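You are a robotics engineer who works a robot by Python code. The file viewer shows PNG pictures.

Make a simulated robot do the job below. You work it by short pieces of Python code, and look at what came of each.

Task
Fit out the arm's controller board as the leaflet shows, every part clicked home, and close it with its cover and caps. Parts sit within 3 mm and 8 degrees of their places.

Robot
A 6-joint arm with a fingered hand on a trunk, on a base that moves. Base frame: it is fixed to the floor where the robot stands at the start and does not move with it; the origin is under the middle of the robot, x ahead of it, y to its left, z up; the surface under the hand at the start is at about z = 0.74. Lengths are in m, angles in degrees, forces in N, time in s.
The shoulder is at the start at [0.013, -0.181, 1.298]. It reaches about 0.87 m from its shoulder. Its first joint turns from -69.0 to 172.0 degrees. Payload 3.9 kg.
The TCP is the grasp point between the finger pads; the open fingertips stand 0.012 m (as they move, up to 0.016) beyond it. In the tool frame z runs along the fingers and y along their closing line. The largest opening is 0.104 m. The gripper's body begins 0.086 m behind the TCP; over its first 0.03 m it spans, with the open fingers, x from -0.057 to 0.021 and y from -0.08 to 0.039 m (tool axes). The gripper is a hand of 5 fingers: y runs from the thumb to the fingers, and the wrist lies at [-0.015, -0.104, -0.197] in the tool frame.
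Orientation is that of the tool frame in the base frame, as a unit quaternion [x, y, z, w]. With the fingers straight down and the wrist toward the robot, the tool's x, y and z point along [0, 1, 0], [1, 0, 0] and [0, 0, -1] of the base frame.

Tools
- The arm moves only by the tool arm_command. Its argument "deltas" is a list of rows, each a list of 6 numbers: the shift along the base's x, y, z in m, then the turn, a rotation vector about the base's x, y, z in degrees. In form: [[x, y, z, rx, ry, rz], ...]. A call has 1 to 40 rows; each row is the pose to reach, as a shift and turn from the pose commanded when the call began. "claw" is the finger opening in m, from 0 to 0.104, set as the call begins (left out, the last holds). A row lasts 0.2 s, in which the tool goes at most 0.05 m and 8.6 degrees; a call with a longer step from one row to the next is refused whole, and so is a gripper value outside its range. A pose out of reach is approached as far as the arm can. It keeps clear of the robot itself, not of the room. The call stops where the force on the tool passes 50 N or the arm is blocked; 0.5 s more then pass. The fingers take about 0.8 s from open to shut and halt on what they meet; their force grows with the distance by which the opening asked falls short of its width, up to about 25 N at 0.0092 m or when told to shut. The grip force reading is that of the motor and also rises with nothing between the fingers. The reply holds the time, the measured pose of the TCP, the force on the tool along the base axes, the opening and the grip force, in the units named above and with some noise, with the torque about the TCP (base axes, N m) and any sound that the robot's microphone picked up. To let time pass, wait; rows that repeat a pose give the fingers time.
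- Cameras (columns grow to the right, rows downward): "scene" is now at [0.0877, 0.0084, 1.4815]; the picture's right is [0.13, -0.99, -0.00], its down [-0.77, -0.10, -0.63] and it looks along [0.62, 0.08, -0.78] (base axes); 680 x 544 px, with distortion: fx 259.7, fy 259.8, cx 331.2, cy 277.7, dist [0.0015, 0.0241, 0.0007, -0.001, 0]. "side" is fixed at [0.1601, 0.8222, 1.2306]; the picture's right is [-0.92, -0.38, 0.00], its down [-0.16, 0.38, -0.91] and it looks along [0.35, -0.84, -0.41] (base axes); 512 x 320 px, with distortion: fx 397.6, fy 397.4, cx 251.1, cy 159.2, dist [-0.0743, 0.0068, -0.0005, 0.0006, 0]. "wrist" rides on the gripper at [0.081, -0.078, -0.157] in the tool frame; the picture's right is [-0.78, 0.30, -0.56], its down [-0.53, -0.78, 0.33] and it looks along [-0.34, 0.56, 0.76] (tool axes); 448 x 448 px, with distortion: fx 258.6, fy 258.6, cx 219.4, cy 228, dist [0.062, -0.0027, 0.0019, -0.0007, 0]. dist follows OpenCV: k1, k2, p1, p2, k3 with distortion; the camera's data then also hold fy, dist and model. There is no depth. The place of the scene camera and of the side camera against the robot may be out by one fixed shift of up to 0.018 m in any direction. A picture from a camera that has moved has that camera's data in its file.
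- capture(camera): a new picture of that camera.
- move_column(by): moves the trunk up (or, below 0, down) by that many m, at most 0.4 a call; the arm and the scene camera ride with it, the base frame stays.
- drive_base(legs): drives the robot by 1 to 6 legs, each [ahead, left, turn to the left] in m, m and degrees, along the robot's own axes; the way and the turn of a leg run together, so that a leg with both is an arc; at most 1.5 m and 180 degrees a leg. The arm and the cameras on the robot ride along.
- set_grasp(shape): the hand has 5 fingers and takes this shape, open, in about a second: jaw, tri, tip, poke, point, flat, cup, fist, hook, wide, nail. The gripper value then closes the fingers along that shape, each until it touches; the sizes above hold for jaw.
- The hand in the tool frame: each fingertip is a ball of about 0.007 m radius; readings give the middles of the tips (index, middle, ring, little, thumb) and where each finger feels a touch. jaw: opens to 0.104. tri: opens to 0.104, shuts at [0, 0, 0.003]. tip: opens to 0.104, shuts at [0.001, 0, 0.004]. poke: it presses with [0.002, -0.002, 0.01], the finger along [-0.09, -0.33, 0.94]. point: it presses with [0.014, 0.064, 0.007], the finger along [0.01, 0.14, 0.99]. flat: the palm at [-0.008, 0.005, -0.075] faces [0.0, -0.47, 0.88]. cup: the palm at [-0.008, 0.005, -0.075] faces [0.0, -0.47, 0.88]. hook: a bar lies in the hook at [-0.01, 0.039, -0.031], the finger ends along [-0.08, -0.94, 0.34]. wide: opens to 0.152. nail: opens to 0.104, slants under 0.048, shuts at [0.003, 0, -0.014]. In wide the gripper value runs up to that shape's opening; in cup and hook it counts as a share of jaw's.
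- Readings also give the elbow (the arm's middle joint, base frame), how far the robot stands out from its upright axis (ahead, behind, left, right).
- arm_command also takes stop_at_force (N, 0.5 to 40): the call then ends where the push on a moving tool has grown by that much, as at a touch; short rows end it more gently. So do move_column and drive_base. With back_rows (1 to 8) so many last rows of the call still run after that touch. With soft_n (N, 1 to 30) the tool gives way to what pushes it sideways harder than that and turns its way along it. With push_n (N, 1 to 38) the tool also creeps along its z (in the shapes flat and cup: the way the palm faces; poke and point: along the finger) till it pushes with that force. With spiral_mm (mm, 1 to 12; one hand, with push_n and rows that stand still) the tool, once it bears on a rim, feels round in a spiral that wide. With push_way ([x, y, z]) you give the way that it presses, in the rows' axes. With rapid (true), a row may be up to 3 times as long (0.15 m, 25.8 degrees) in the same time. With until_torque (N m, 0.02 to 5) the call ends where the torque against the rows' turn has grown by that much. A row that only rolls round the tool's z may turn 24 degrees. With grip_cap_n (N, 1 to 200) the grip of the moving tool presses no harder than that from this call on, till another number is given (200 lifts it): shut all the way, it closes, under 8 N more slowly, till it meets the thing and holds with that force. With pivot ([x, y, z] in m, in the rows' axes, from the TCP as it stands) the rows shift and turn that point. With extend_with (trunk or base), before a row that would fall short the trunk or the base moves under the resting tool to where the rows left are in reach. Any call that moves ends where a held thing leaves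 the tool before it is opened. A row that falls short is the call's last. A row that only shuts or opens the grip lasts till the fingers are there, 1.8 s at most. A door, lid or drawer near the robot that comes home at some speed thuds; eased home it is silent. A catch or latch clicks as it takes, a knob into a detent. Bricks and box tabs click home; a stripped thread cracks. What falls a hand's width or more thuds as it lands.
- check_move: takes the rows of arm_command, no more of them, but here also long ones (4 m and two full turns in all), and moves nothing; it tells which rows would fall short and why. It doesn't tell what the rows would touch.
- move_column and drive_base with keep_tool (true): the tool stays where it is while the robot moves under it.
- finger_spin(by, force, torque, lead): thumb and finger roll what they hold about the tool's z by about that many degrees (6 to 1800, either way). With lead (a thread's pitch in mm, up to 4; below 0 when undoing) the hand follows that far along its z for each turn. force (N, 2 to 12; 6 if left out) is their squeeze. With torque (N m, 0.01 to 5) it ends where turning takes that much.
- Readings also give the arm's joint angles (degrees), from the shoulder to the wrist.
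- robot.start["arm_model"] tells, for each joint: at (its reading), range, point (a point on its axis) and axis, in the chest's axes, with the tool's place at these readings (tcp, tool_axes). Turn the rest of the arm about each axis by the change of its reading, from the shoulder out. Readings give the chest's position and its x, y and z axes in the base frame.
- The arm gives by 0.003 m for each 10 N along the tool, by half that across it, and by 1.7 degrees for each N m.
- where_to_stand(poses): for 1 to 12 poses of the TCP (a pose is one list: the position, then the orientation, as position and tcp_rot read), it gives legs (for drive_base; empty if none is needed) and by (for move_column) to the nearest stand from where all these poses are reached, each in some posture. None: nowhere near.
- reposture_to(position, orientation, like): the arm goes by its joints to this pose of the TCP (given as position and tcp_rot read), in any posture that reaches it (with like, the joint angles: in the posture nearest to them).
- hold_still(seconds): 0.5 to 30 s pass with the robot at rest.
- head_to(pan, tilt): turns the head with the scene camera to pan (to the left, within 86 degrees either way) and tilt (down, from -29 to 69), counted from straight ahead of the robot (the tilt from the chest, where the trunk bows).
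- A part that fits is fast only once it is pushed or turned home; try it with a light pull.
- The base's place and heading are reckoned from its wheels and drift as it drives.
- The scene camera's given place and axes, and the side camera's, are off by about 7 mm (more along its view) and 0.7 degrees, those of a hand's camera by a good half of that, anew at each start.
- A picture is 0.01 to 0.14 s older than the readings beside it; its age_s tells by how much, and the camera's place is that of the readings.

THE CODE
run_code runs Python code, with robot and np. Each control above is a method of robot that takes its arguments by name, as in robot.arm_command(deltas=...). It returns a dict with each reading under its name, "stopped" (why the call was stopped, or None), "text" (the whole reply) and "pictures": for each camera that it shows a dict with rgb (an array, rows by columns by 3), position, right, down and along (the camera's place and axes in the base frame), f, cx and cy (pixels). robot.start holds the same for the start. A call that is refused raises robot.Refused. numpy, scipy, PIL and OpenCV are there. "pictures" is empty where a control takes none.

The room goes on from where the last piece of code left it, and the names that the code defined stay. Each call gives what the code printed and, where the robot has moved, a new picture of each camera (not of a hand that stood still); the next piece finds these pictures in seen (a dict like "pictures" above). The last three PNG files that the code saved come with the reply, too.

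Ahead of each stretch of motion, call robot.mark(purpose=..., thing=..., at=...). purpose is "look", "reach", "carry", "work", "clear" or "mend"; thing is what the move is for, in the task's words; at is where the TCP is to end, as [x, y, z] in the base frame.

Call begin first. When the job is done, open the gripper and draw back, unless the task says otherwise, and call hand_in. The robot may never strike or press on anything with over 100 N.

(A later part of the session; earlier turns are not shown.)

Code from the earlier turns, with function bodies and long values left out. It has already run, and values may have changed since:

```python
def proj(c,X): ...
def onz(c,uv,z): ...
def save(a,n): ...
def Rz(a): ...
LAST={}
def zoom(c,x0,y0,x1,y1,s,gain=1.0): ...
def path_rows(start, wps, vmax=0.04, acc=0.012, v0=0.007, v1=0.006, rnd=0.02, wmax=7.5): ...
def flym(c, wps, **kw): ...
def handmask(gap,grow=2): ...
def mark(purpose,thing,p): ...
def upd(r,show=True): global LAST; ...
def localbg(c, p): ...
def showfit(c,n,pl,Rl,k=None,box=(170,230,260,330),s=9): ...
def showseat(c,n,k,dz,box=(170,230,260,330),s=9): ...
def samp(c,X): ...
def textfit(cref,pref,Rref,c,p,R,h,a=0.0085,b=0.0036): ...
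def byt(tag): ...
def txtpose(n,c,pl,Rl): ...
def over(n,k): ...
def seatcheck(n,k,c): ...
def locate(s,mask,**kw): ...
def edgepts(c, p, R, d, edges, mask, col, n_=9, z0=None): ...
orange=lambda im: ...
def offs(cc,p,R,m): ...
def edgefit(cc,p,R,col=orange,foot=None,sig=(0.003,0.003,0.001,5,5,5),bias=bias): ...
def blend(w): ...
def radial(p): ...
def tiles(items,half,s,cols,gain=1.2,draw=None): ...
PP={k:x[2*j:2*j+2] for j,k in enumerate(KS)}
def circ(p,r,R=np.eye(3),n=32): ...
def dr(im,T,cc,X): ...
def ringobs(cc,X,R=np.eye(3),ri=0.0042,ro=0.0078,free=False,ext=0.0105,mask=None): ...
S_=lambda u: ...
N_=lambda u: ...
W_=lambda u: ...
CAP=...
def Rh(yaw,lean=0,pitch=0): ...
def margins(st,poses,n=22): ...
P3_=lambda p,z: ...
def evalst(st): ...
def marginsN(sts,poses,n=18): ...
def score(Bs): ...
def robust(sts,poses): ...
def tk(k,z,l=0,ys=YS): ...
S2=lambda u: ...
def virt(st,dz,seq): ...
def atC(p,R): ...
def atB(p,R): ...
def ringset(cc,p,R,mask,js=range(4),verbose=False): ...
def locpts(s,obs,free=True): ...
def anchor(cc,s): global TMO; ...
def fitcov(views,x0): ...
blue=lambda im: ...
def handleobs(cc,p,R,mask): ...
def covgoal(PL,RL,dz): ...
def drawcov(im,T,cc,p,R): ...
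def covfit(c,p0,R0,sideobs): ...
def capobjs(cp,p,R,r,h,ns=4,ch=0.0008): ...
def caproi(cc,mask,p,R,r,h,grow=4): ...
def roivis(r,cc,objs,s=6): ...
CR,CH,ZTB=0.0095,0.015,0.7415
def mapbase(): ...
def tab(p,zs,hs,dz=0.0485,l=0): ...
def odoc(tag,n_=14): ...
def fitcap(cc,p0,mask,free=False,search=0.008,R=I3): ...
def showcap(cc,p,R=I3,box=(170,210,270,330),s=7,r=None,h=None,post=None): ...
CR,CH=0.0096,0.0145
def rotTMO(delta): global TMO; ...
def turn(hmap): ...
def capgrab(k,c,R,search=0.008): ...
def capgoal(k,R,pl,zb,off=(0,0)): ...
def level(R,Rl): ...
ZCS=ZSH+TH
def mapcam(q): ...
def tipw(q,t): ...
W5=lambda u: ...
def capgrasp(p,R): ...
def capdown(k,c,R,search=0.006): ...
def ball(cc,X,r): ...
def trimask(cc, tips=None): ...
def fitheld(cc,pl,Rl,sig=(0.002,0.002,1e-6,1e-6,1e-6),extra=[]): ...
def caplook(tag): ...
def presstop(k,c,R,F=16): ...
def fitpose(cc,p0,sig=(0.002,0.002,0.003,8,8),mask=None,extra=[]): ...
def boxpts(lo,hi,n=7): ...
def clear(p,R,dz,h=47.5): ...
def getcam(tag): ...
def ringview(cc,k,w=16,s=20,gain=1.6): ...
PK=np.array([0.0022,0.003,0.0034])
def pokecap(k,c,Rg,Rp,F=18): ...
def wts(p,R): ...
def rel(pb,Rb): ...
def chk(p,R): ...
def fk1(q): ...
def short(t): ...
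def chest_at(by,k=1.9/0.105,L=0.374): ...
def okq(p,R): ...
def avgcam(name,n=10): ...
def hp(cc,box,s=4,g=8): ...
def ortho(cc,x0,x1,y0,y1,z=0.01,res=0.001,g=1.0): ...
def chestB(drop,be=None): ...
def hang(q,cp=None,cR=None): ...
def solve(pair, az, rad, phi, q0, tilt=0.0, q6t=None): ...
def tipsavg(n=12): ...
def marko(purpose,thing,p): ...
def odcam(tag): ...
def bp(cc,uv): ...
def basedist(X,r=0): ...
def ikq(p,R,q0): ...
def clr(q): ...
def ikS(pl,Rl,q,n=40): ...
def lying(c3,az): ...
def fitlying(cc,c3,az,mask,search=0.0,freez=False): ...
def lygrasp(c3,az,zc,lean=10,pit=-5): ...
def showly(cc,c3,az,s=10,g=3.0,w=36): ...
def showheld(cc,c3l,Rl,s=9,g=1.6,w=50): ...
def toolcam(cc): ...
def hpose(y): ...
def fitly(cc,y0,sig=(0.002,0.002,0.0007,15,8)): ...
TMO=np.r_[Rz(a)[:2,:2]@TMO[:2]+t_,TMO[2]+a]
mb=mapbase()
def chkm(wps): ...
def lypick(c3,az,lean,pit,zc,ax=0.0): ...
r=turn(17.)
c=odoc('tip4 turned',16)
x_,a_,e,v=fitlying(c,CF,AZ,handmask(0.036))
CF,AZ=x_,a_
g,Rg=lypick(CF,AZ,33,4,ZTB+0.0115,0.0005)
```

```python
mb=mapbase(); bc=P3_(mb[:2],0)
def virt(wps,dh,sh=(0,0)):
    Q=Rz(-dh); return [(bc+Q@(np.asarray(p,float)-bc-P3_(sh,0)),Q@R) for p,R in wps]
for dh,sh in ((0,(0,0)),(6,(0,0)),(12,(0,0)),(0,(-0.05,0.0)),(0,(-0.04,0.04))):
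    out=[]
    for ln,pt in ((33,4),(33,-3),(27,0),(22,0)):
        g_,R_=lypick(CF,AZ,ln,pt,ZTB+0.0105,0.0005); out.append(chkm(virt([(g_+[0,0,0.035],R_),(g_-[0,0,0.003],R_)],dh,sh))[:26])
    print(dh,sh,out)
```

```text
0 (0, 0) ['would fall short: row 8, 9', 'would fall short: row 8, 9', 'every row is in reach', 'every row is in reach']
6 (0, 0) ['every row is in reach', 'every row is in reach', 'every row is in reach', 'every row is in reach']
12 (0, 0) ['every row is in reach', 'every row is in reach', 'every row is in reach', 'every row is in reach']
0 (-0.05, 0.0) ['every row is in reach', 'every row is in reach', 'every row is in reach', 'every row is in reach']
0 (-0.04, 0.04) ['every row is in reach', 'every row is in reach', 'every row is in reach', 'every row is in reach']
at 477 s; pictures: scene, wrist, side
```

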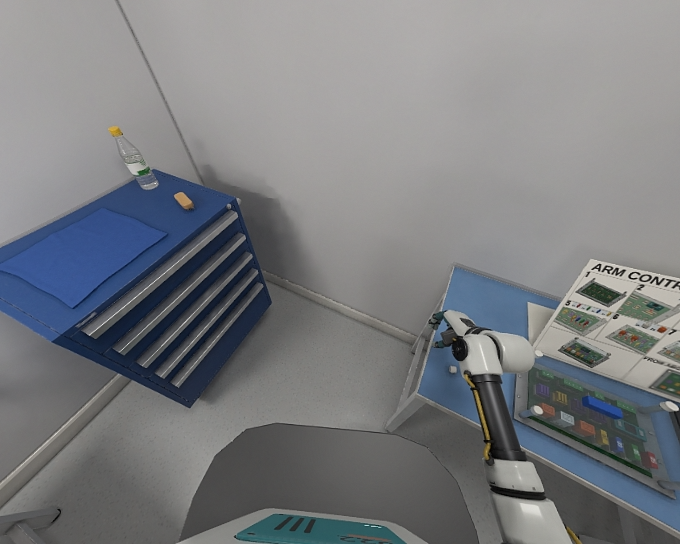

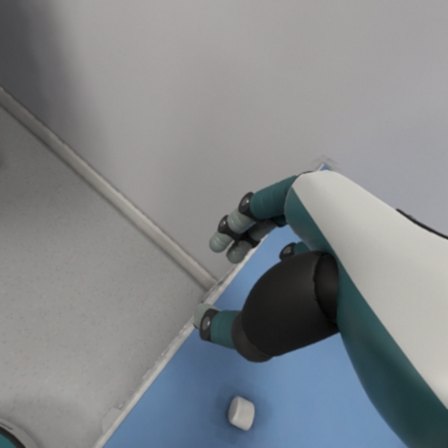

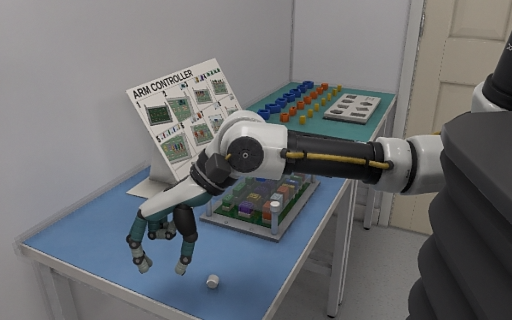

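```python
LN,PT=27,1.5
g,Rg=lypick(CF,AZ,LN,PT,ZTB+0.011,0.0005)
if not chkm([(g+[0,0.004,0.036],Rg),(g+[0,0,0.024],Rg),(g-[0,0,0.002],Rg)]).startswith('every'): PT=0; g,Rg=lypick(CF,AZ,LN,PT,ZTB+0.011,0.0005)
print(PT); mark('reach','cap',g)
r=flym(c,[(g+[0,0.002,0.036],Rg),(g+[0,0,0.024],Rg)],claw=0.032,pk=dict(v0=0.005,acc=0.008,v1=0.004,vmax=0.03,wmax=7)); print(r['joint angles'],r['fingertips'])
c=odoc('tip4 hover2',20); print((c['pt']-g)*1000)
x_,a_,e,v=fitlying(c,CF,AZ,handmask(0.032)); print(x_,a_,e)
save(showly(c,x_,a_,s=10,g=1.2,w=40),'a.png')
```

```text
1.5
t 479.3 [0.4576, 0.3597, 0.78] F [-0.3, 0.6, -0.2] gap 0.0339 0.1
[-11.2, 1.9, 0.0, 90.7, -33.9, -45.4, 13.6] [[0.0087, 0.0229, 0.0045], [-0.0085, 0.0232, 0.0029], [-0.0251, -0.0075, -0.0564], [-0.0365, -0.0083, -0.0623], [-0.0001, -0.024, 0.0025]]
[-0.2739 -0.5028 23.9807]
[0.4466 0.3359 0.7511] -83.13747166949766 5.272219
at 479 s; pictures: scene, wrist, side, a.png
```

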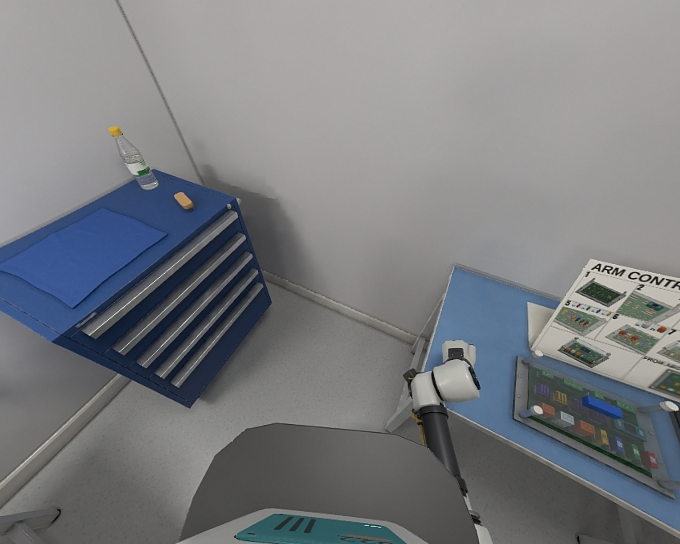

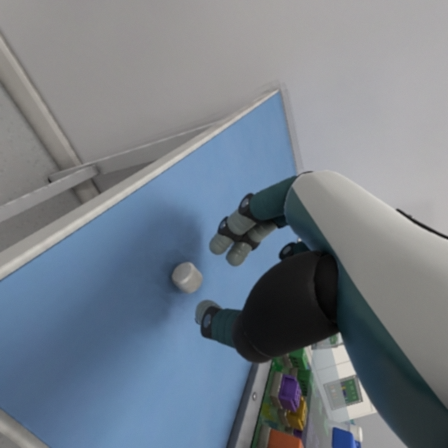

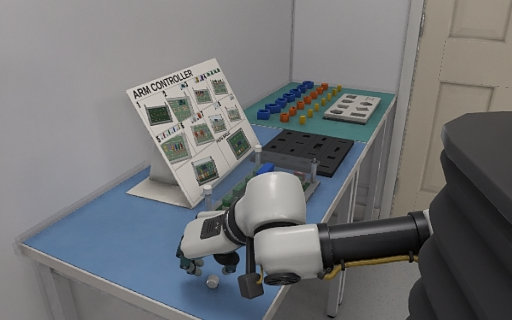

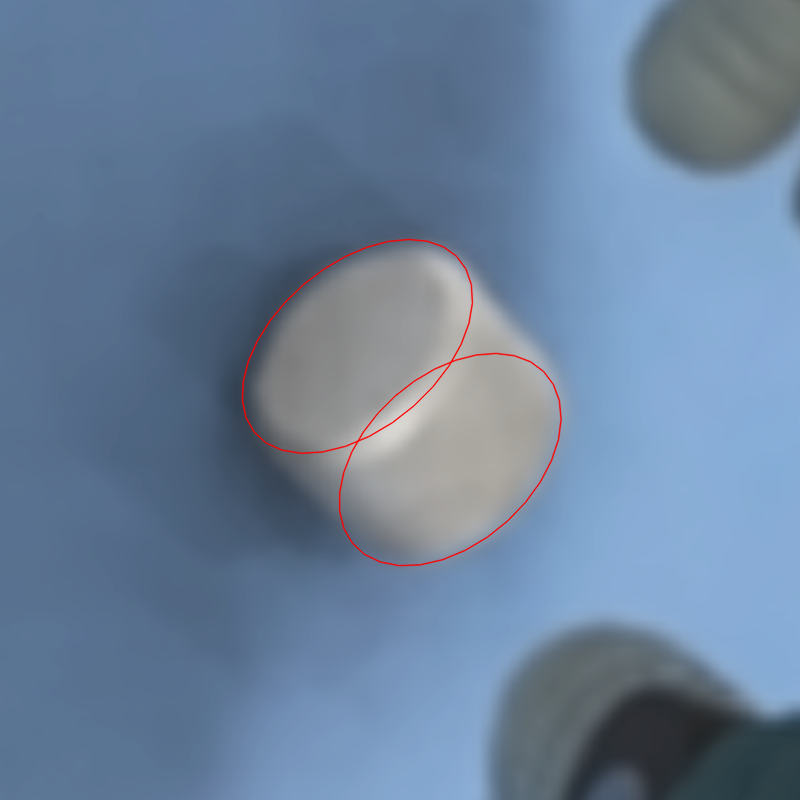

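```python
CF=np.array([0.4465,0.3353,ZTB+CR]); AZ=-80.; g,Rg=lypick(CF,AZ,LN,PT,ZTB+0.0113,0.0005); mark('reach','cap',g)
r=flym(c,[(P3_(g,c['pt'][2]-0.006),Rg),(g,Rg)],pk=dict(v0=0.004,acc=0.001,v1=0.0015,vmax=0.004,rnd=0.002),stop_at_force=3); print(r['joint angles'])
c=odoc('tip4 at2',20); x_,a_,e,v=fitlying(c,CF,AZ,handmask(0.032)); print(x_,a_,e)
Hh=Rz(-AZ); print('tips (along axis, across, up)',np.round((c['pt']+np.array(r['fingertips'])[[0,1,4]]@c['Rt'].T-x_)@Hh.T*1000,1))
save(showly(c,x_,a_,s=10,g=1.2,w=45),'a.png')
```

```text
t 481.1 [0.4573, 0.3608, 0.7564] F [-0.3, -0.2, -0.5] gap 0.0339 0.1
[-9.9, 1.7, 0.0, 84.5, -38.0, -42.4, 19.8]
[0.4465 0.3365 0.7511] -83.19534528439002 5.9994993
tips (along axis, across, up) [[ -8.   22.4  -1.7]
 [  6.6  22.6   7.5]
 [ -0.5 -24.6   3. ]]
at 481 s; pictures: scene, wrist, side, a.png
```

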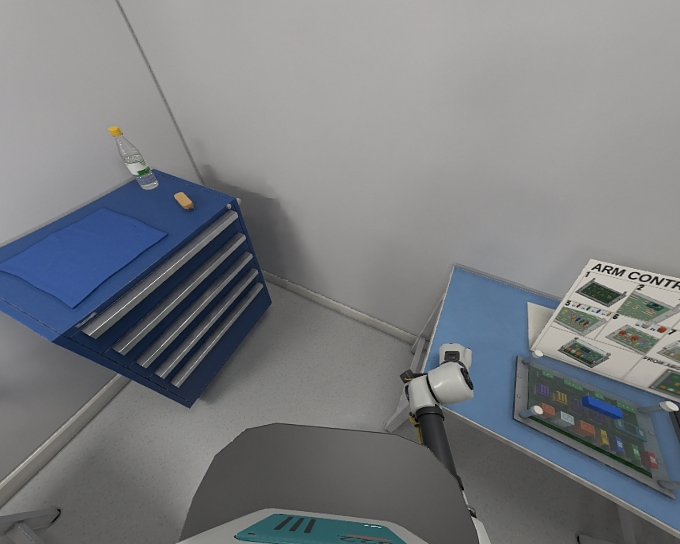

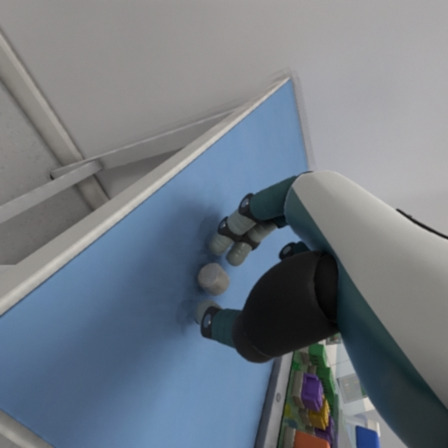

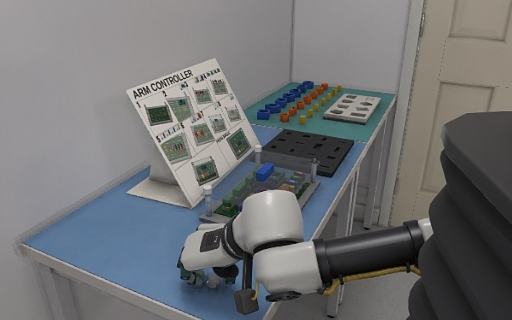

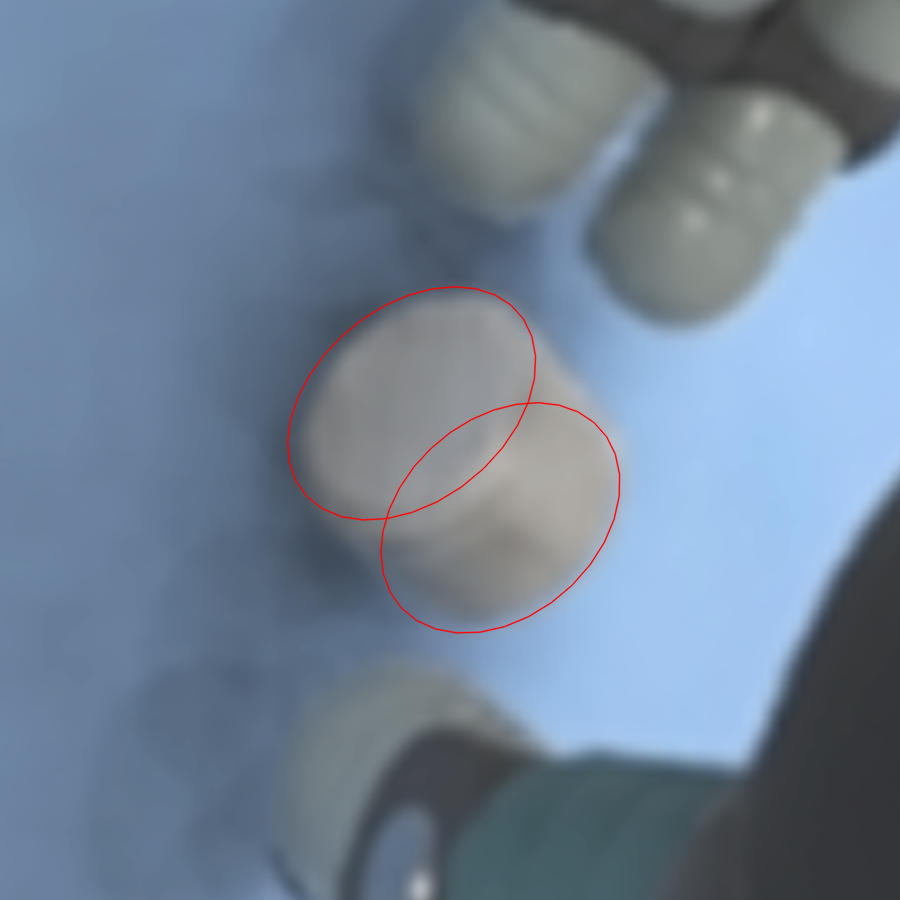

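```python
r=upd(robot.arm_command(deltas=[[0.]*6],claw=0.0,grip_cap_n=7)); print(r['fingertips'])
c=odoc('tip4 closed2',20); p0,R0=lying(CF,AZ); hl=c['Rt'].T@R0[:,2]; cl=c['Rt'].T@(CF-c['pt']); y0=[*cl,np.degrees(np.arctan2(hl[1],-hl[0])),np.degrees(np.arcsin(hl[2]))]; print(np.round(np.array(y0)*[1e3,1e3,1e3,1,1],1))
y7,e=fitly(c,y0); print(np.round(y7*[1e3,1e3,1e3,1,1],1),e); save(showheld(c,*hpose(y7),s=10,g=1.2,w=40),'a.png')
```

```text
t 482.4 [0.4577, 0.3608, 0.7569] F [0.8, 0.2, 1.0] gap 0.0152 4.7 mean force: [0.05, 0.03, 0.03] touch: [-, [-0.0068, 0.005, 0.0069], -, -, [0.0007, -0.0135, 0.0053]]
[[0.0098, 0.0116, 0.0043], [-0.0077, 0.0097, 0.0051], [-0.0251, -0.0075, -0.0564], [-0.0365, -0.0083, -0.0623], [0.0002, -0.0201, 0.0036]]
[ 0.1 -0.2  7.  -0.7 27. ]
[ 0.3 -3.6  7.1 -2.8 27.5] 5.1230131072600855
at 482 s; pictures: scene, wrist, side, a.png
```

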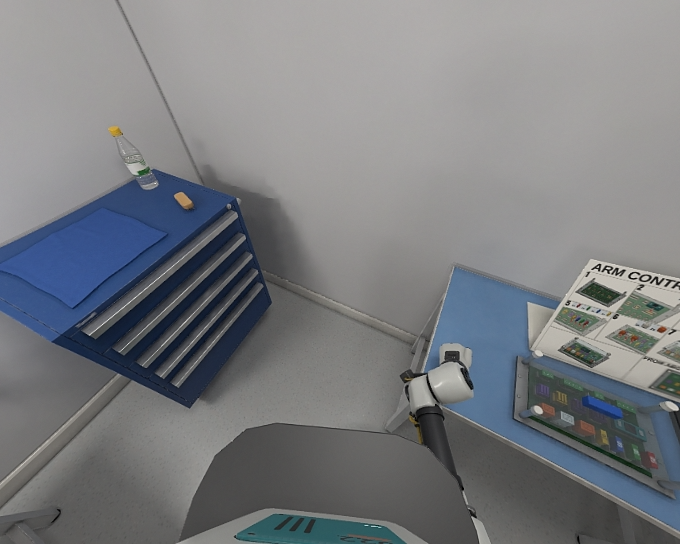

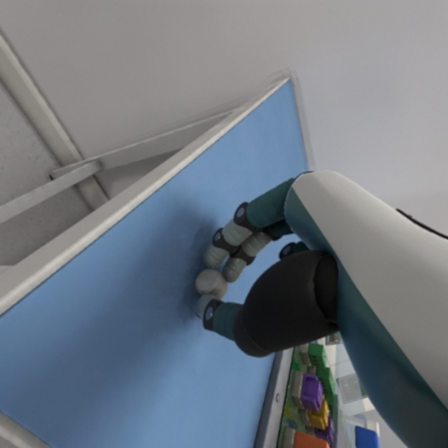

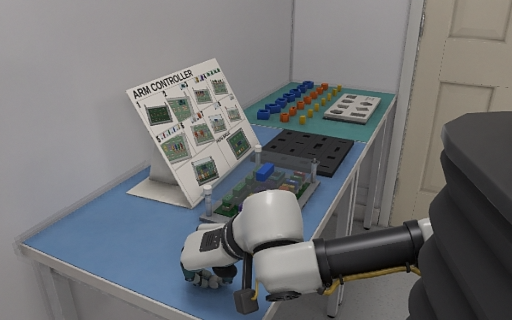

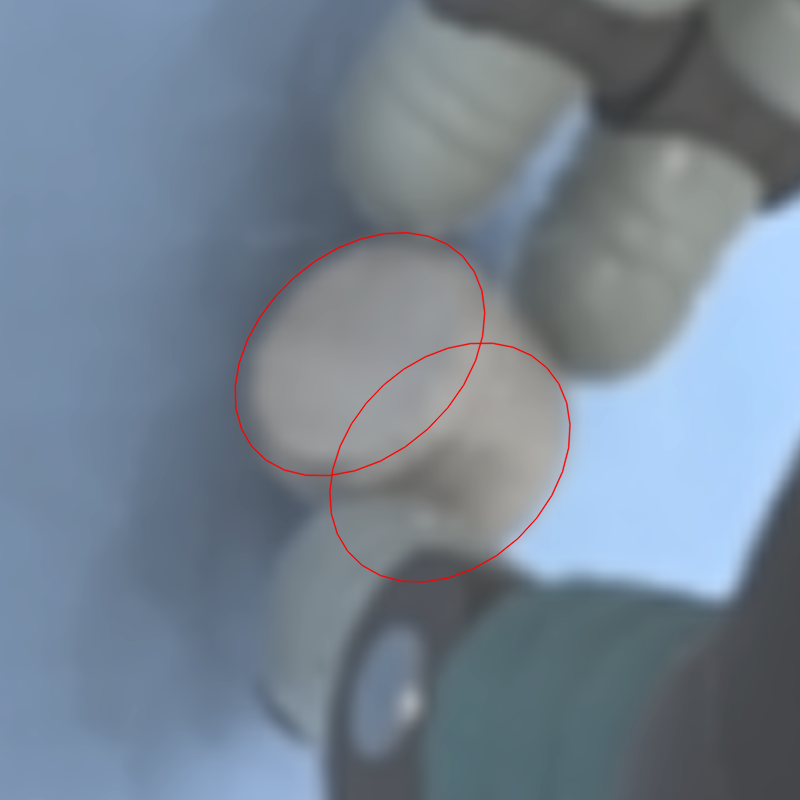

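```python
mark('carry','cap',c['pt']+[0,0,0.004])
r=upd(robot.arm_command(deltas=[[0.]*6,[0.]*6,[0,0,0.001,0,0,0],[0,0,0.0025,0,0,0],[0,0,0.004,0,0,0]])); print(r['fingertips'])
c=odoc('tip4 lifted2',20); y8,e=fitly(c,y7); print(np.round(y8*[1e3,1e3,1e3,1,1],1),e); save(showheld(c,*hpose(y8),s=10,g=1.2,w=40),'a.png')
```

```text
t 483.8 [0.4576, 0.359, 0.7592] F [0.0, -0.2, 0.3] gap 0.0128 4.8 touch: [[0.0061, 0.0073, 0.0051], [-0.0066, 0.0048, 0.0066], -, -, [0.0001, -0.0124, 0.0051]]
[[0.0093, 0.01, 0.0043], [-0.0099, 0.0102, 0.0043], [-0.0252, -0.0061, -0.0647], [-0.0368, -0.0064, -0.0685], [-0.0003, -0.0173, 0.003]]
[  0.3  -2.9   7.3 -11.2  27.9] 5.148546571752867
at 484 s; pictures: scene, wrist, side, a.png
```

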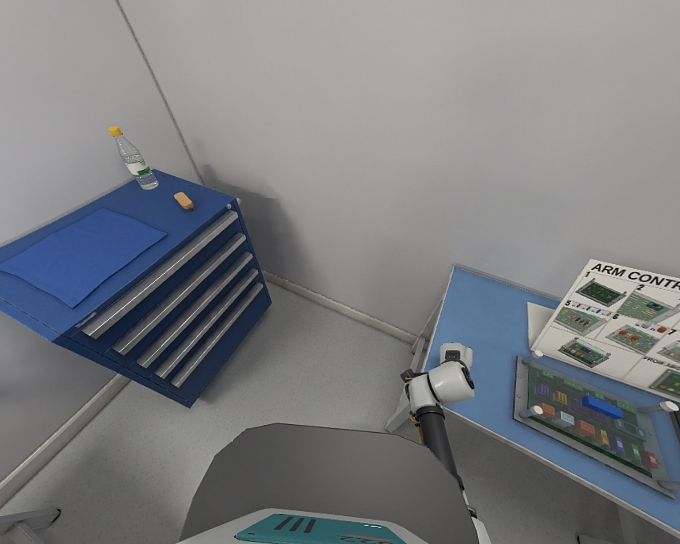

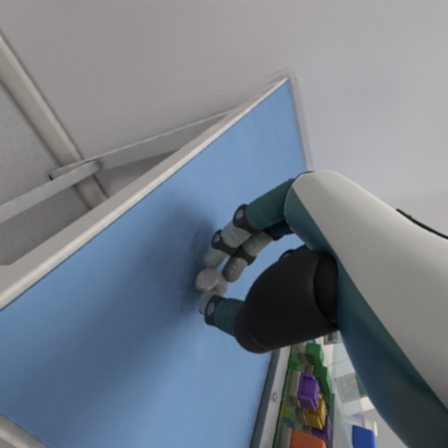

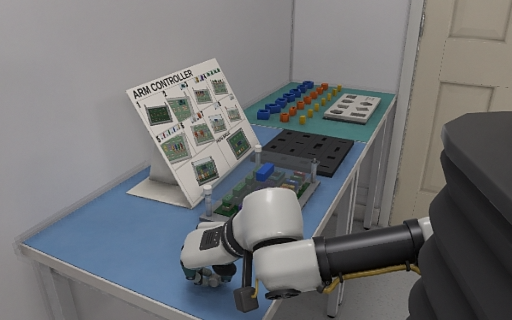

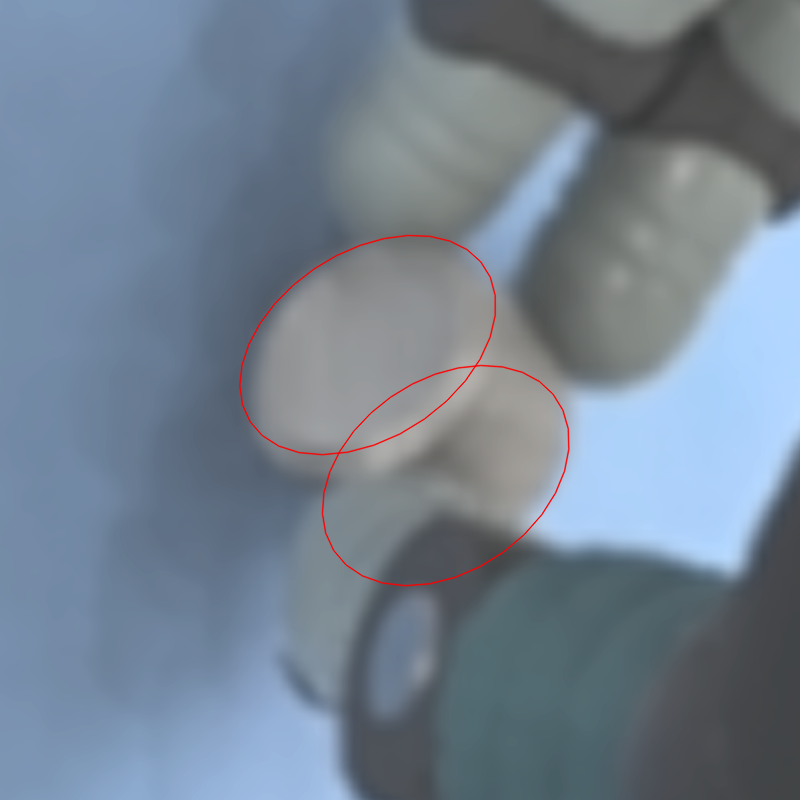

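```python
y8m=np.array([0.0003,-0.003,0.0072,-6,27.]); c3l,Rl4=hpose(y8m); tips=np.array(LAST['fingertips']); rim=circ(c3l+Rl4[:,2]*CH/2,CR,Rl4,48)
for lean in (-40,-44,-48):
    for pit in (-4,4,12):
        R=Rh(8,lean,pit); tilt=np.degrees(np.arcsin(-(R@Rl4[:,2])[2])); z0=(rim@R.T)[:,2].min()
        f=lambda v,r:round(((R@np.array(v))[2]-r-z0)*1000,1)
        m,q,bb,sv=margins((mb[0],mb[1],mb[2],0.0435),[(P3_((0.44,0.335),ZTB-z0),R)],35)
        print(lean,pit,'tilt',round(tilt),'mid',f(tips[1],0.0075),'thumb open',f([0,-0.026,0.003],0.0075),'PIP',f([-0.0472,0.0135,-0.0414],0.001),'m',m.round(),q.round().astype(int).tolist(),'wrist',np.round(P3_((0.44,0.335),ZTB-z0)+R@[-0.015,-0.104,-0.197],3))
```

```text
-40 -4 tilt 66 mid -2.0 thumb open 7.3 PIP 15.3 m [32.] [[-9, 35, 79, 87, -42, -15]] wrist [0.371 0.181 0.904]
-40 4 tilt 67 mid -0.7 thumb open 4.7 PIP 16.9 m [21.] [[-14, 35, 82, 92, -31, -19]] wrist [0.342 0.187 0.893]
-40 12 tilt 68 mid 0.6 thumb open 2.2 PIP 17.9 m [12.] [[-17, 34, 83, 102, -22, -29]] wrist [0.316 0.195 0.879]
-44 -4 tilt 69 mid -3.0 thumb open 6.6 PIP 10.2 m [34.] [[-7, 35, 74, 95, -44, -21]] wrist [0.372 0.172 0.893]
-44 4 tilt 71 mid -1.9 thumb open 4.1 PIP 11.7 m [24.] [[-12, 35, 78, 102, -34, -26]] wrist [0.343 0.178 0.882]
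-44 12 tilt 72 mid -0.7 thumb open 1.7 PIP 12.6 m [16.] [[-15, 35, 78, 114, -26, -38]] wrist [0.317 0.187 0.869]
-48 -4 tilt 73 mid -4.0 thumb open 5.9 PIP 5.1 m [37.] [[-5, 35, 69, 103, -47, -27]] wrist [0.373 0.163 0.881]
-48 4 tilt 75 mid -3.0 thumb open 3.5 PIP 6.4 m [28.] [[-10, 36, 72, 111, -38, -33]] wrist [0.345 0.169 0.871]
-48 12 tilt 76 mid -1.9 thumb open 1.2 PIP 7.2 m [21.] [[-13, 36, 73, 123, -31, -44]] wrist [0.318 0.179 0.859]
at 484 s; pictures: none, as the robot has not moved
```

```python
SP4=np.array([0.425,0.335]); RD=Rh(-2,-44,4); z0=(rim@RD.T)[:,2].min(); gD=P3_(SP4,ZTB-z0+0.002); print(gD,margins((mb[0],mb[1],mb[2],0.0435),[(gD,RD)],35)[:2],gD+RD@[-0.015,-0.104,-0.197])
mark('carry','cap',gD)
r=flym(c,[(c['pt']+[0,0,0.018],Rh(9,18,2)),(gD+[0,0,0.02],Rh(0,-36,4)),(gD+[0,0,0.008],RD)],pk=dict(v0=0.005,acc=0.006,v1=0.004,vmax=0.025,wmax=6)); print(r['joint angles'],r['fingertips'])
assert r['finger_gap']>0.008
c=odoc('tip4 hover3',16); y9,e=fitly(c,y8m); print(np.round(y9*[1e3,1e3,1e3,1,1],1),e,'tilt',np.degrees(np.arcsin(-(c['Rt']@hpose(y9)[1][:,2])[2]))); save(showheld(c,*hpose(y9),s=10,g=1.2,w=40),'b.png')
sd=avgcam('side'); save(zoom(sd,170,230,270,310,10,1.2)[0],'a.png')
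```

```text
[0.425  0.335  0.7586] (array([10.9175]), array([[-20.1016,  33.4739,  87.3455,  90.9149, -20.9175, -10.9157]])) [0.3026 0.1969 0.8843]
t 487.4 [0.4373, 0.3561, 0.7664] F [0.2, 0.1, -0.4] gap 0.0134 5.1 touch: [[0.0053, 0.0062, 0.005], [-0.0066, 0.0047, 0.0061], -, -, [0.0013, -0.0118, 0.0053]]
[-20.6, 33.4, 0.0, 89.7, 84.3, -21.2, -4.3] [[0.0093, 0.01, 0.0043], [-0.0094, 0.0098, 0.0028], [-0.0245, -0.0058, -0.064], [-0.0368, -0.0064, -0.0685], [-0.0003, -0.0173, 0.003]]
[ 0.7 -3.9  6.1 -8.2 27.7] 6.4153952295900885 tilt 71.47501561003948
at 487 s; pictures: scene, wrist, side, b.png, a.png
```

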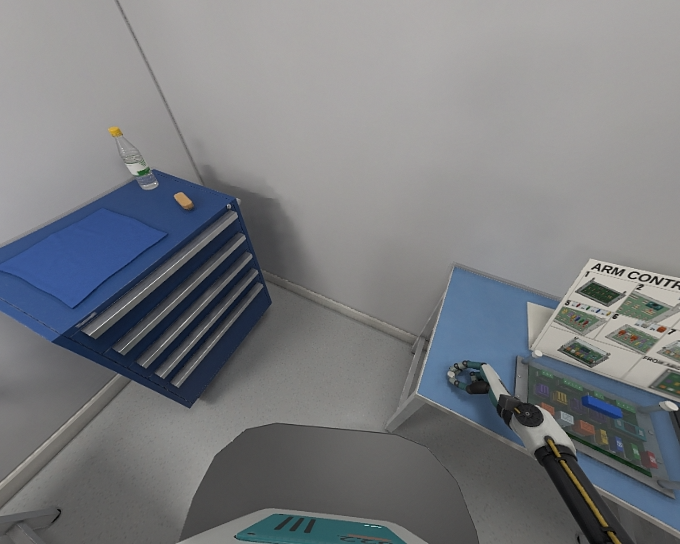

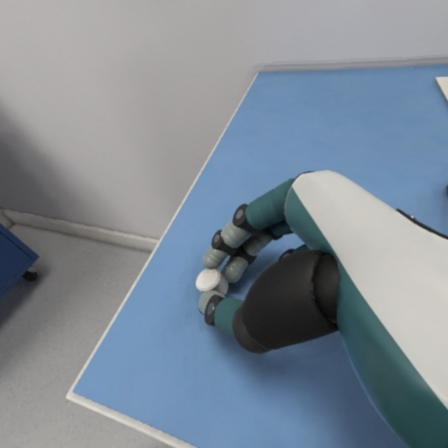

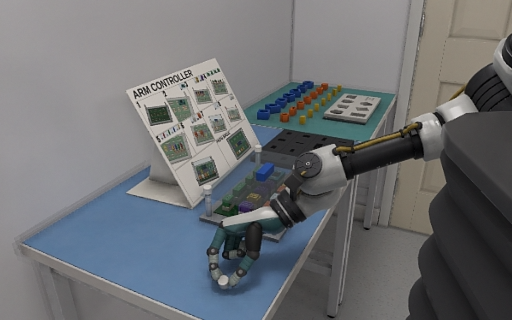

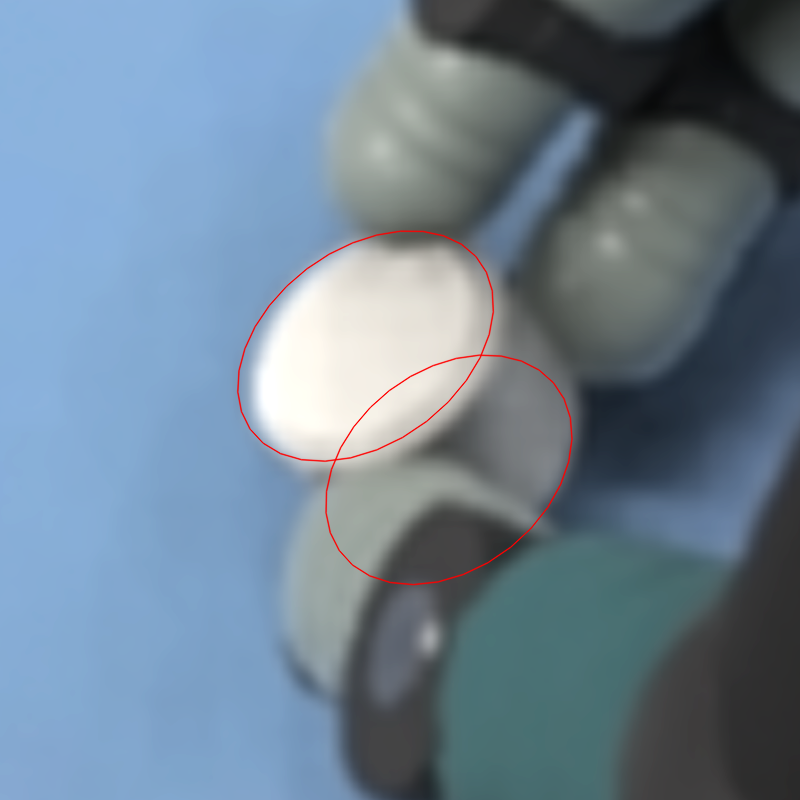

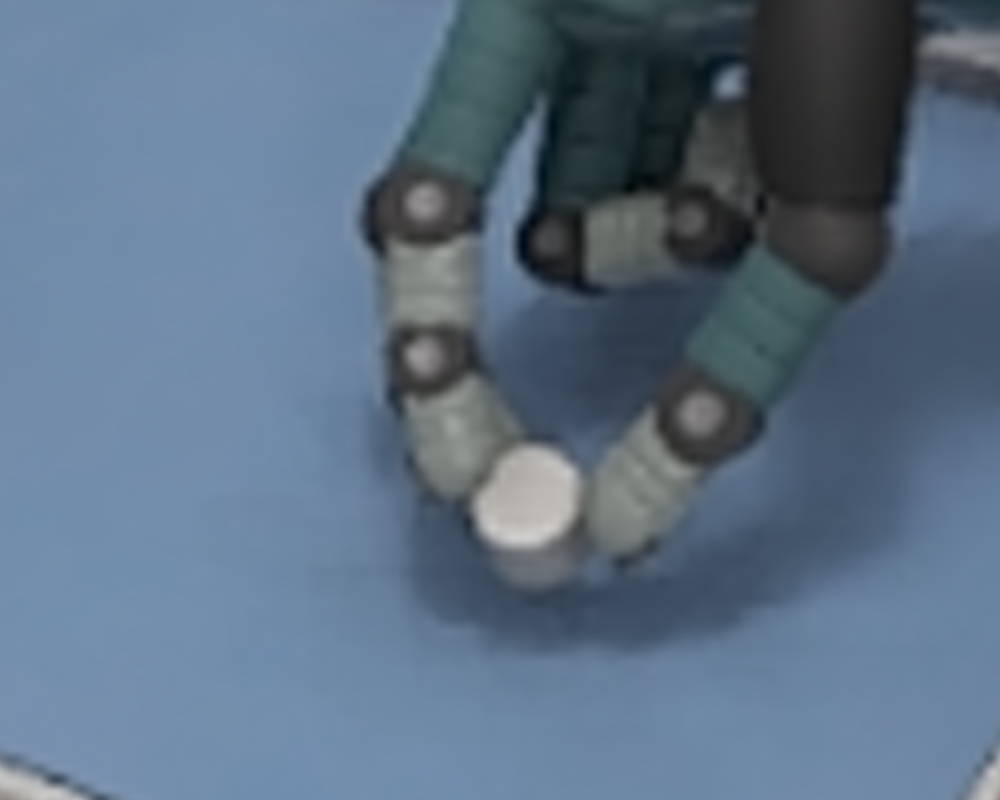

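```python
r=flym(c,[(gD-[0,0,0.0025],RD)],pk=dict(v0=0.002,acc=0.001,v1=0.0012,vmax=0.002,rnd=0.002),stop_at_force=2.5); print(r['fingertips'])
c=odoc('tip4 down3',12); print((c['pt']-gD)*1000)
assert r['finger_gap']>0.008 and abs(c['pt'][2]-gD[2])<0.003
mark('clear','cap',c['pt'])
r=upd(robot.arm_command(deltas=[[0.]*6]*2,claw=0.036)); print(r['fingertips'])
c=odoc('tip4 open3',16); save(zoom(c,160,220,290,340,7,1.1)[0],'b.png')
sd=avgcam('side'); save(zoom(sd,170,230,270,310,10,1.2)[0],'a.png')
```

```text
t 489.6 [0.4354, 0.3565, 0.7572] F [-0.4, 0.1, -0.3] gap 0.0135 4.9 touch: [[0.0055, 0.0068, 0.0044], [-0.0074, 0.0046, 0.0056], -, -, [0.0004, -0.0118, 0.0049]]
[[0.0093, 0.01, 0.0043], [-0.0094, 0.0098, 0.0028], [-0.0245, -0.0058, -0.064], [-0.0368, -0.0064, -0.0685], [-0.0003, -0.0173, 0.003]]
[-0.6775  0.585  -1.373 ]
t 491.0 [0.4358, 0.3565, 0.7567] F [-0.5, 0.4, 0.7] gap 0.0376 0.1 mean force: [-0.11, -0.07, 0.06]
[[0.0098, 0.0253, 0.0047], [-0.0092, 0.0256, 0.0041], [-0.025, -0.0078, -0.0565], [-0.0362, -0.0084, -0.062], [-0.0008, -0.0271, 0.0026]]
at 491 s; pictures: scene, wrist, side, b.png, a.png
```

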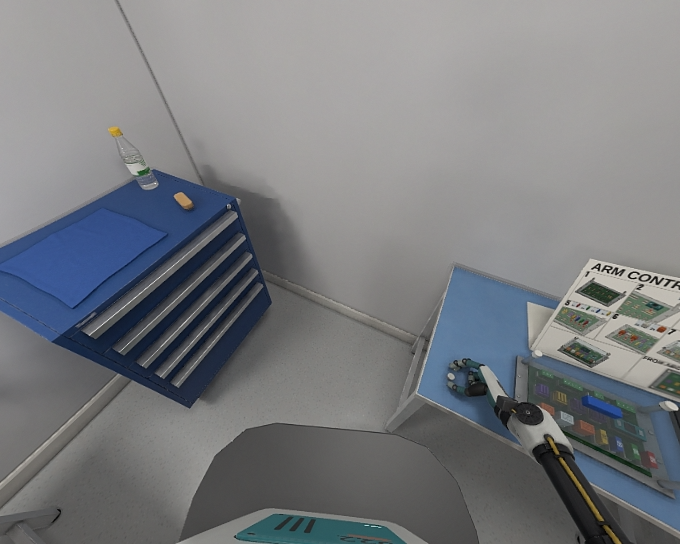

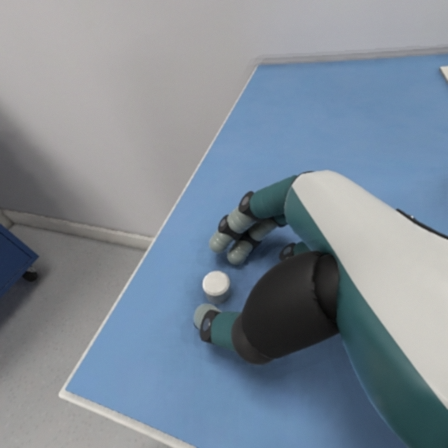

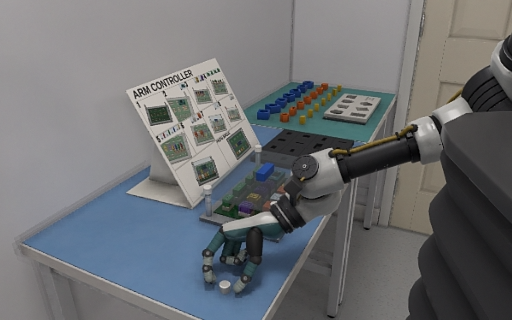

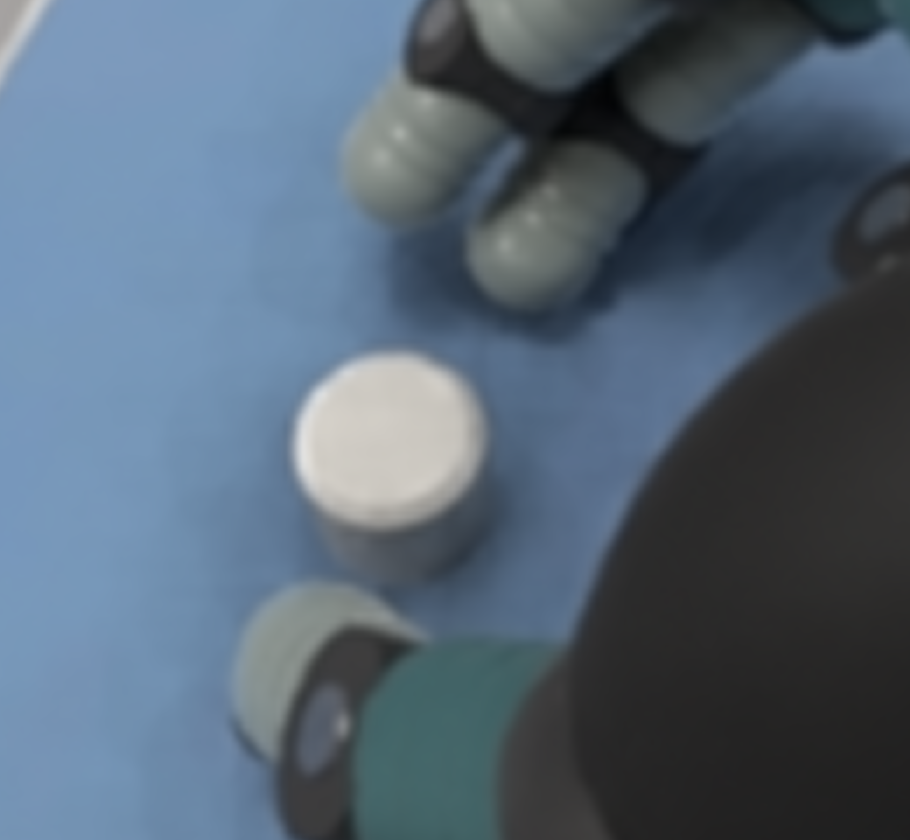

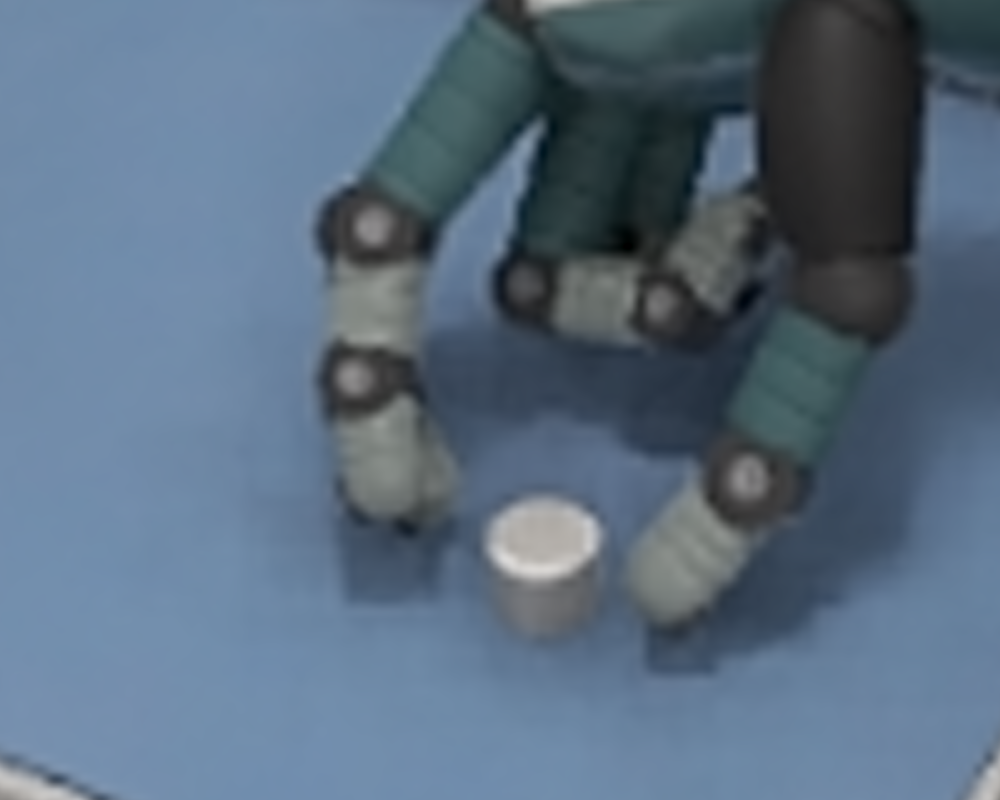

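```python
print(c['pt'], mapbase(), CAP)
```

```text
[0.4248 0.3355 0.7567] [-0.0053  0.5422 17.367 ] {'c1': array([0.8074, 0.1532]), 'c2': array([0.782 , 0.2193]), 'c3': array([0.776 , 0.3193]), 'c4': array([0.709, 0.336])}
at 491 s; pictures: none, as the robot has not moved
```

```python
c=odoc('c4 standing')
p0=onz(c,[216,283],ZTB+CH); print(p0)
x,e,v=fitcap(c,P3_(p0,ZTB),handmask(LAST['finger_gap']),search=0.006); print(x,e)
save(showcap(c,P3_(x,ZTB),box=(150,220,290,350),s=6),'a.png')
print(LAST['text'])
print(c['Rt'], c['pt'])
for t in LAST['fingertips']: print(np.round(c['pt']+c['Rt']@np.array(t),4))
```

```text
[0.4214 0.3362 0.756 ]
[0.4221 0.337  0.0096 0.0145] 5.564216
t: 491.0
position: [0.4358, 0.3565, 0.7567]
tcp_rot: [0.655, 0.655, 0.284, -0.249]
force: [-0.5, 0.4, 0.7]
mean force: [-0.11, -0.07, 0.06]
wrist_torque: [-0.02, 0.0, -0.03]
finger_gap: 0.0376
gripper_force: 0.1
shape: tri
fingertips: [[0.0098, 0.0253, 0.0047], [-0.0092, 0.0256, 0.0041], [-0.025, -0.0078, -0.0565], [-0.0362, -0.0084, -0.062], [-0.0008, -0.0271, 0.0026]]
joint angles: [-19.3, 32.7, 0.0, 86.9, 88.3, -21.7, -8.9]
elbow: [0.0658, 0.1807, 1.0678]
joints allow a turn about the tool's z of: [0.0, 0.0]
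trunk travel left (down, up): [-0.443, 0.015]
robot x, y, heading: [-0.0061, 0.5345, 21.1]
stands out: [0.404, 0.295, 0.285, 0.477]
chest position: [-0.0394, 0.5188, 1.3395]
chest axes: [[0.9337, 0.358, -0.0004], [-0.3579, 0.9337, 0.0033], [0.0015, -0.003, 1.0]]
head pan, tilt: [5.0, 52.1]
[[ 0.0271  0.9954  0.0923]
 [ 0.7158 -0.0838  0.6933]
 [ 0.6978  0.0472 -0.7147]] [0.4248 0.3355 0.7567]
[0.4506 0.3437 0.7614]
[0.4504 0.3296 0.7486]
[0.4111 0.2791 0.7793]
[0.4097 0.2673 0.7754]
[0.398 0.339 0.753]
at 491 s; pictures: a.png
```

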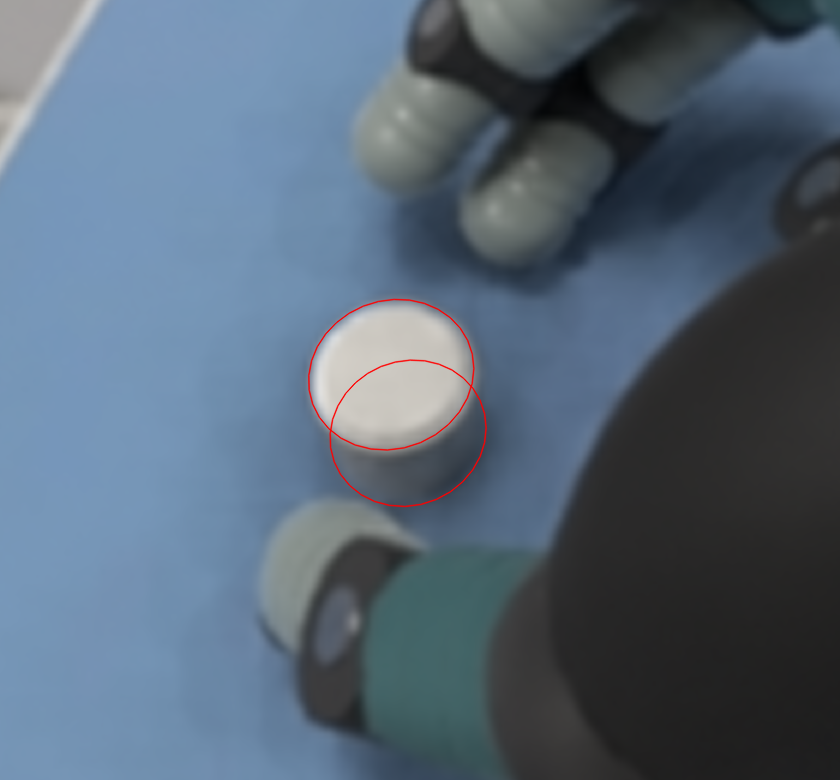

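```python
CAP['c4']=x[:2].copy()
bx,by,h=mapbase()
for yaw in (-30,-20,-10,0,10,20):
    R=Rh(yaw); g=capgrasp(CAP['c4'],R)
    print(yaw,np.round(margins((bx,by,h,0.0435),[(g+[0,0,0.02],R),(g,R),(g+[0,0,0.1],R)],35)[0],1), chkm([(c['pt']+[0,0,0.006],RD),(g+[0,0,0.02],R),(g,R)]))
for hh in (17.4,10,5,0,-5,-10,-20):
    for yaw in (-70,-60,-50,-40):
        R=Rh(yaw); Rp=Rh(yaw,0,10)
        ps=[(P3_(PP['NR'],0.86),R),(P3_(PP['NR'],0.82),R),(P3_(PP['NR'],ZCS+CH+0.023)-Rp@PK,Rp),(P3_(PP['NR'],ZCS+CH+0.003)-Rp@PK,Rp),(P3_(PP['NR'],0.9),Rp)]
        print(hh,yaw,np.round(margins((bx,by,hh,0.0435),ps,35)[0],1))
```

```text
-30 [26.8 26.5 27.7] every row is in reach
-20 [29.3 28.9 30.6] every row is in reach
-10 [32.2 31.6 28.8] every row is in reach
0 [35.5 34.5 27.6] every row is in reach
10 [36.5 33.2 26.9] every row is in reach
20 [35.9 33.1 26.7] every row is in reach
17.4 -70 [-50.   25.8  15.2  24.2 -50. ]
17.4 -60 [-50.   21.3   6.6  18.2 -50. ]
17.4 -50 [-50.   14.5  -0.2  13.8 -50. ]
17.4 -40 [-50.    4.4  -4.8   7.  -50. ]
10 -70 [36.9 41.8 39.1 43.3 18. ]
10 -60 [ 30.5  33.3  32.6  33.1 -50. ]
10 -50 [ 22.4  24.7  23.2  21.8 -50. ]
10 -40 [ 12.   16.5  10.4   9.5 -50. ]
5 -70 [49.4 44.7 47.  44.1 45. ]
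5 -60 [41.  37.5 37.2 34.6 36.3]
5 -50 [32.3 30.2 26.5 24.4 27. ]
5 -40 [24.1 23.5 15.3 13.8 13.7]
0 -70 [52.2 45.9 47.1 43.7 50.7]
0 -60 [45.5 39.8 38.5 35.3 45. ]
0 -50 [38.6 34.  29.3 26.5 34.6]
0 -40 [32.4 28.9 20.2 18.1 23.7]
-5 -70 [52.1 45.6 46.1 42.4 50.8]
-5 -60 [47.5 40.7 38.7 35.2 46.6]
-5 -50 [42.3 36.1 31.2 27.9 38.4]
-5 -40 [37.8 32.5 24.3 21.5 30.3]
-10 -70 [52.1 42.9 44.3 40.5 52.2]
-10 -60 [47.9 40.2 38.1 34.2 46.7]
-10 -50 [44.  36.8 32.1 28.4 40.4]
-10 -40 [40.9 34.3 27.1 23.8 34.6]
-20 -70 [40.3 28.4 38.6 34.9 40. ]
-20 -60 [42.3 32.4 34.6 30.3 42.6]
-20 -50 [42.9 34.2 31.1 26.9 40.6]
-20 -40 [41.9 33.6 29.3 25.3 38.2]
at 491 s; pictures: scene, wrist, side
```

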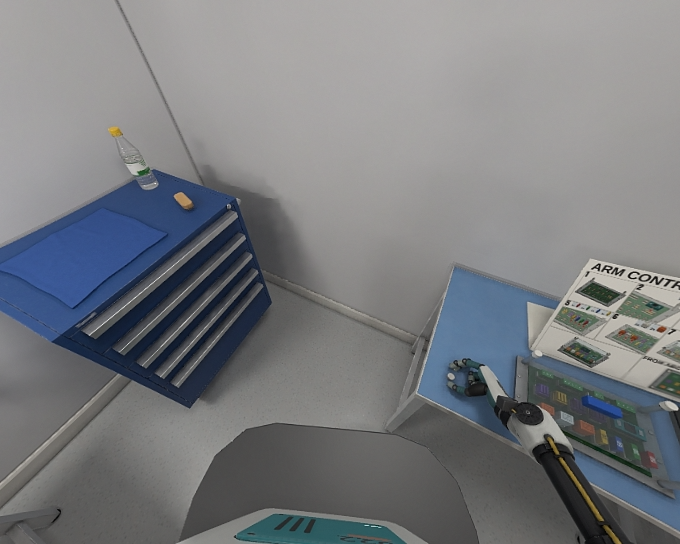

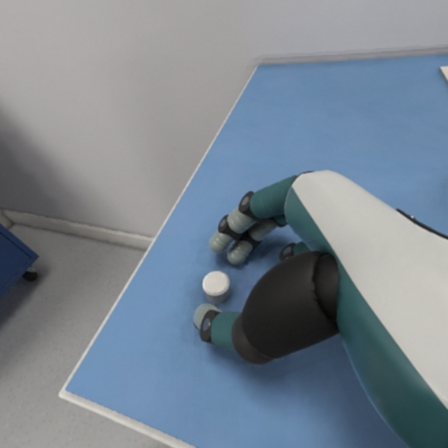

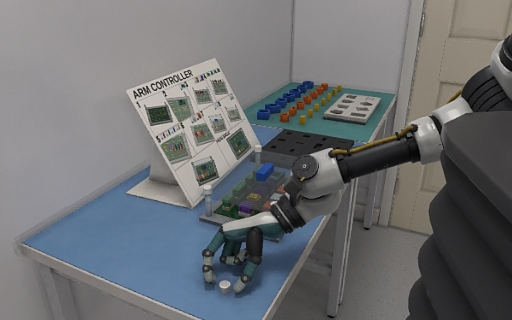

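```python
R=Rh(-10); g=capgrasp(CAP['c4'],R); mark('reach','cap',g)
wps=[(c['pt']+[-0.001,0,0.007],RD),(g+[0,0,0.016],R)]
print(chkm(wps))
r=flym(c,wps,pk=dict(v0=0.004,acc=0.003,v1=0.003,vmax=0.012,rnd=0.003,wmax=6))
c=odoc('c4 hover'); print(c['pt'],r['force'])
x,e,v=fitcap(c,P3_(CAP['c4'],ZTB),handmask(LAST['finger_gap']),search=0.006); print(x,e)
save(showcap(c,P3_(x,ZTB),box=(150,220,290,350),s=6),'a.png')
```

```text
every row is in reach
t 493.7 [0.436, 0.3587, 0.7724] F [0.4, -0.5, 0.3] gap 0.0375 0.0
[0.4238 0.3375 0.7721] [0.4, -0.5, 0.3]
[0.4233 0.3384 0.0096 0.0145] 5.7390842
at 494 s; pictures: scene, wrist, side, a.png
```

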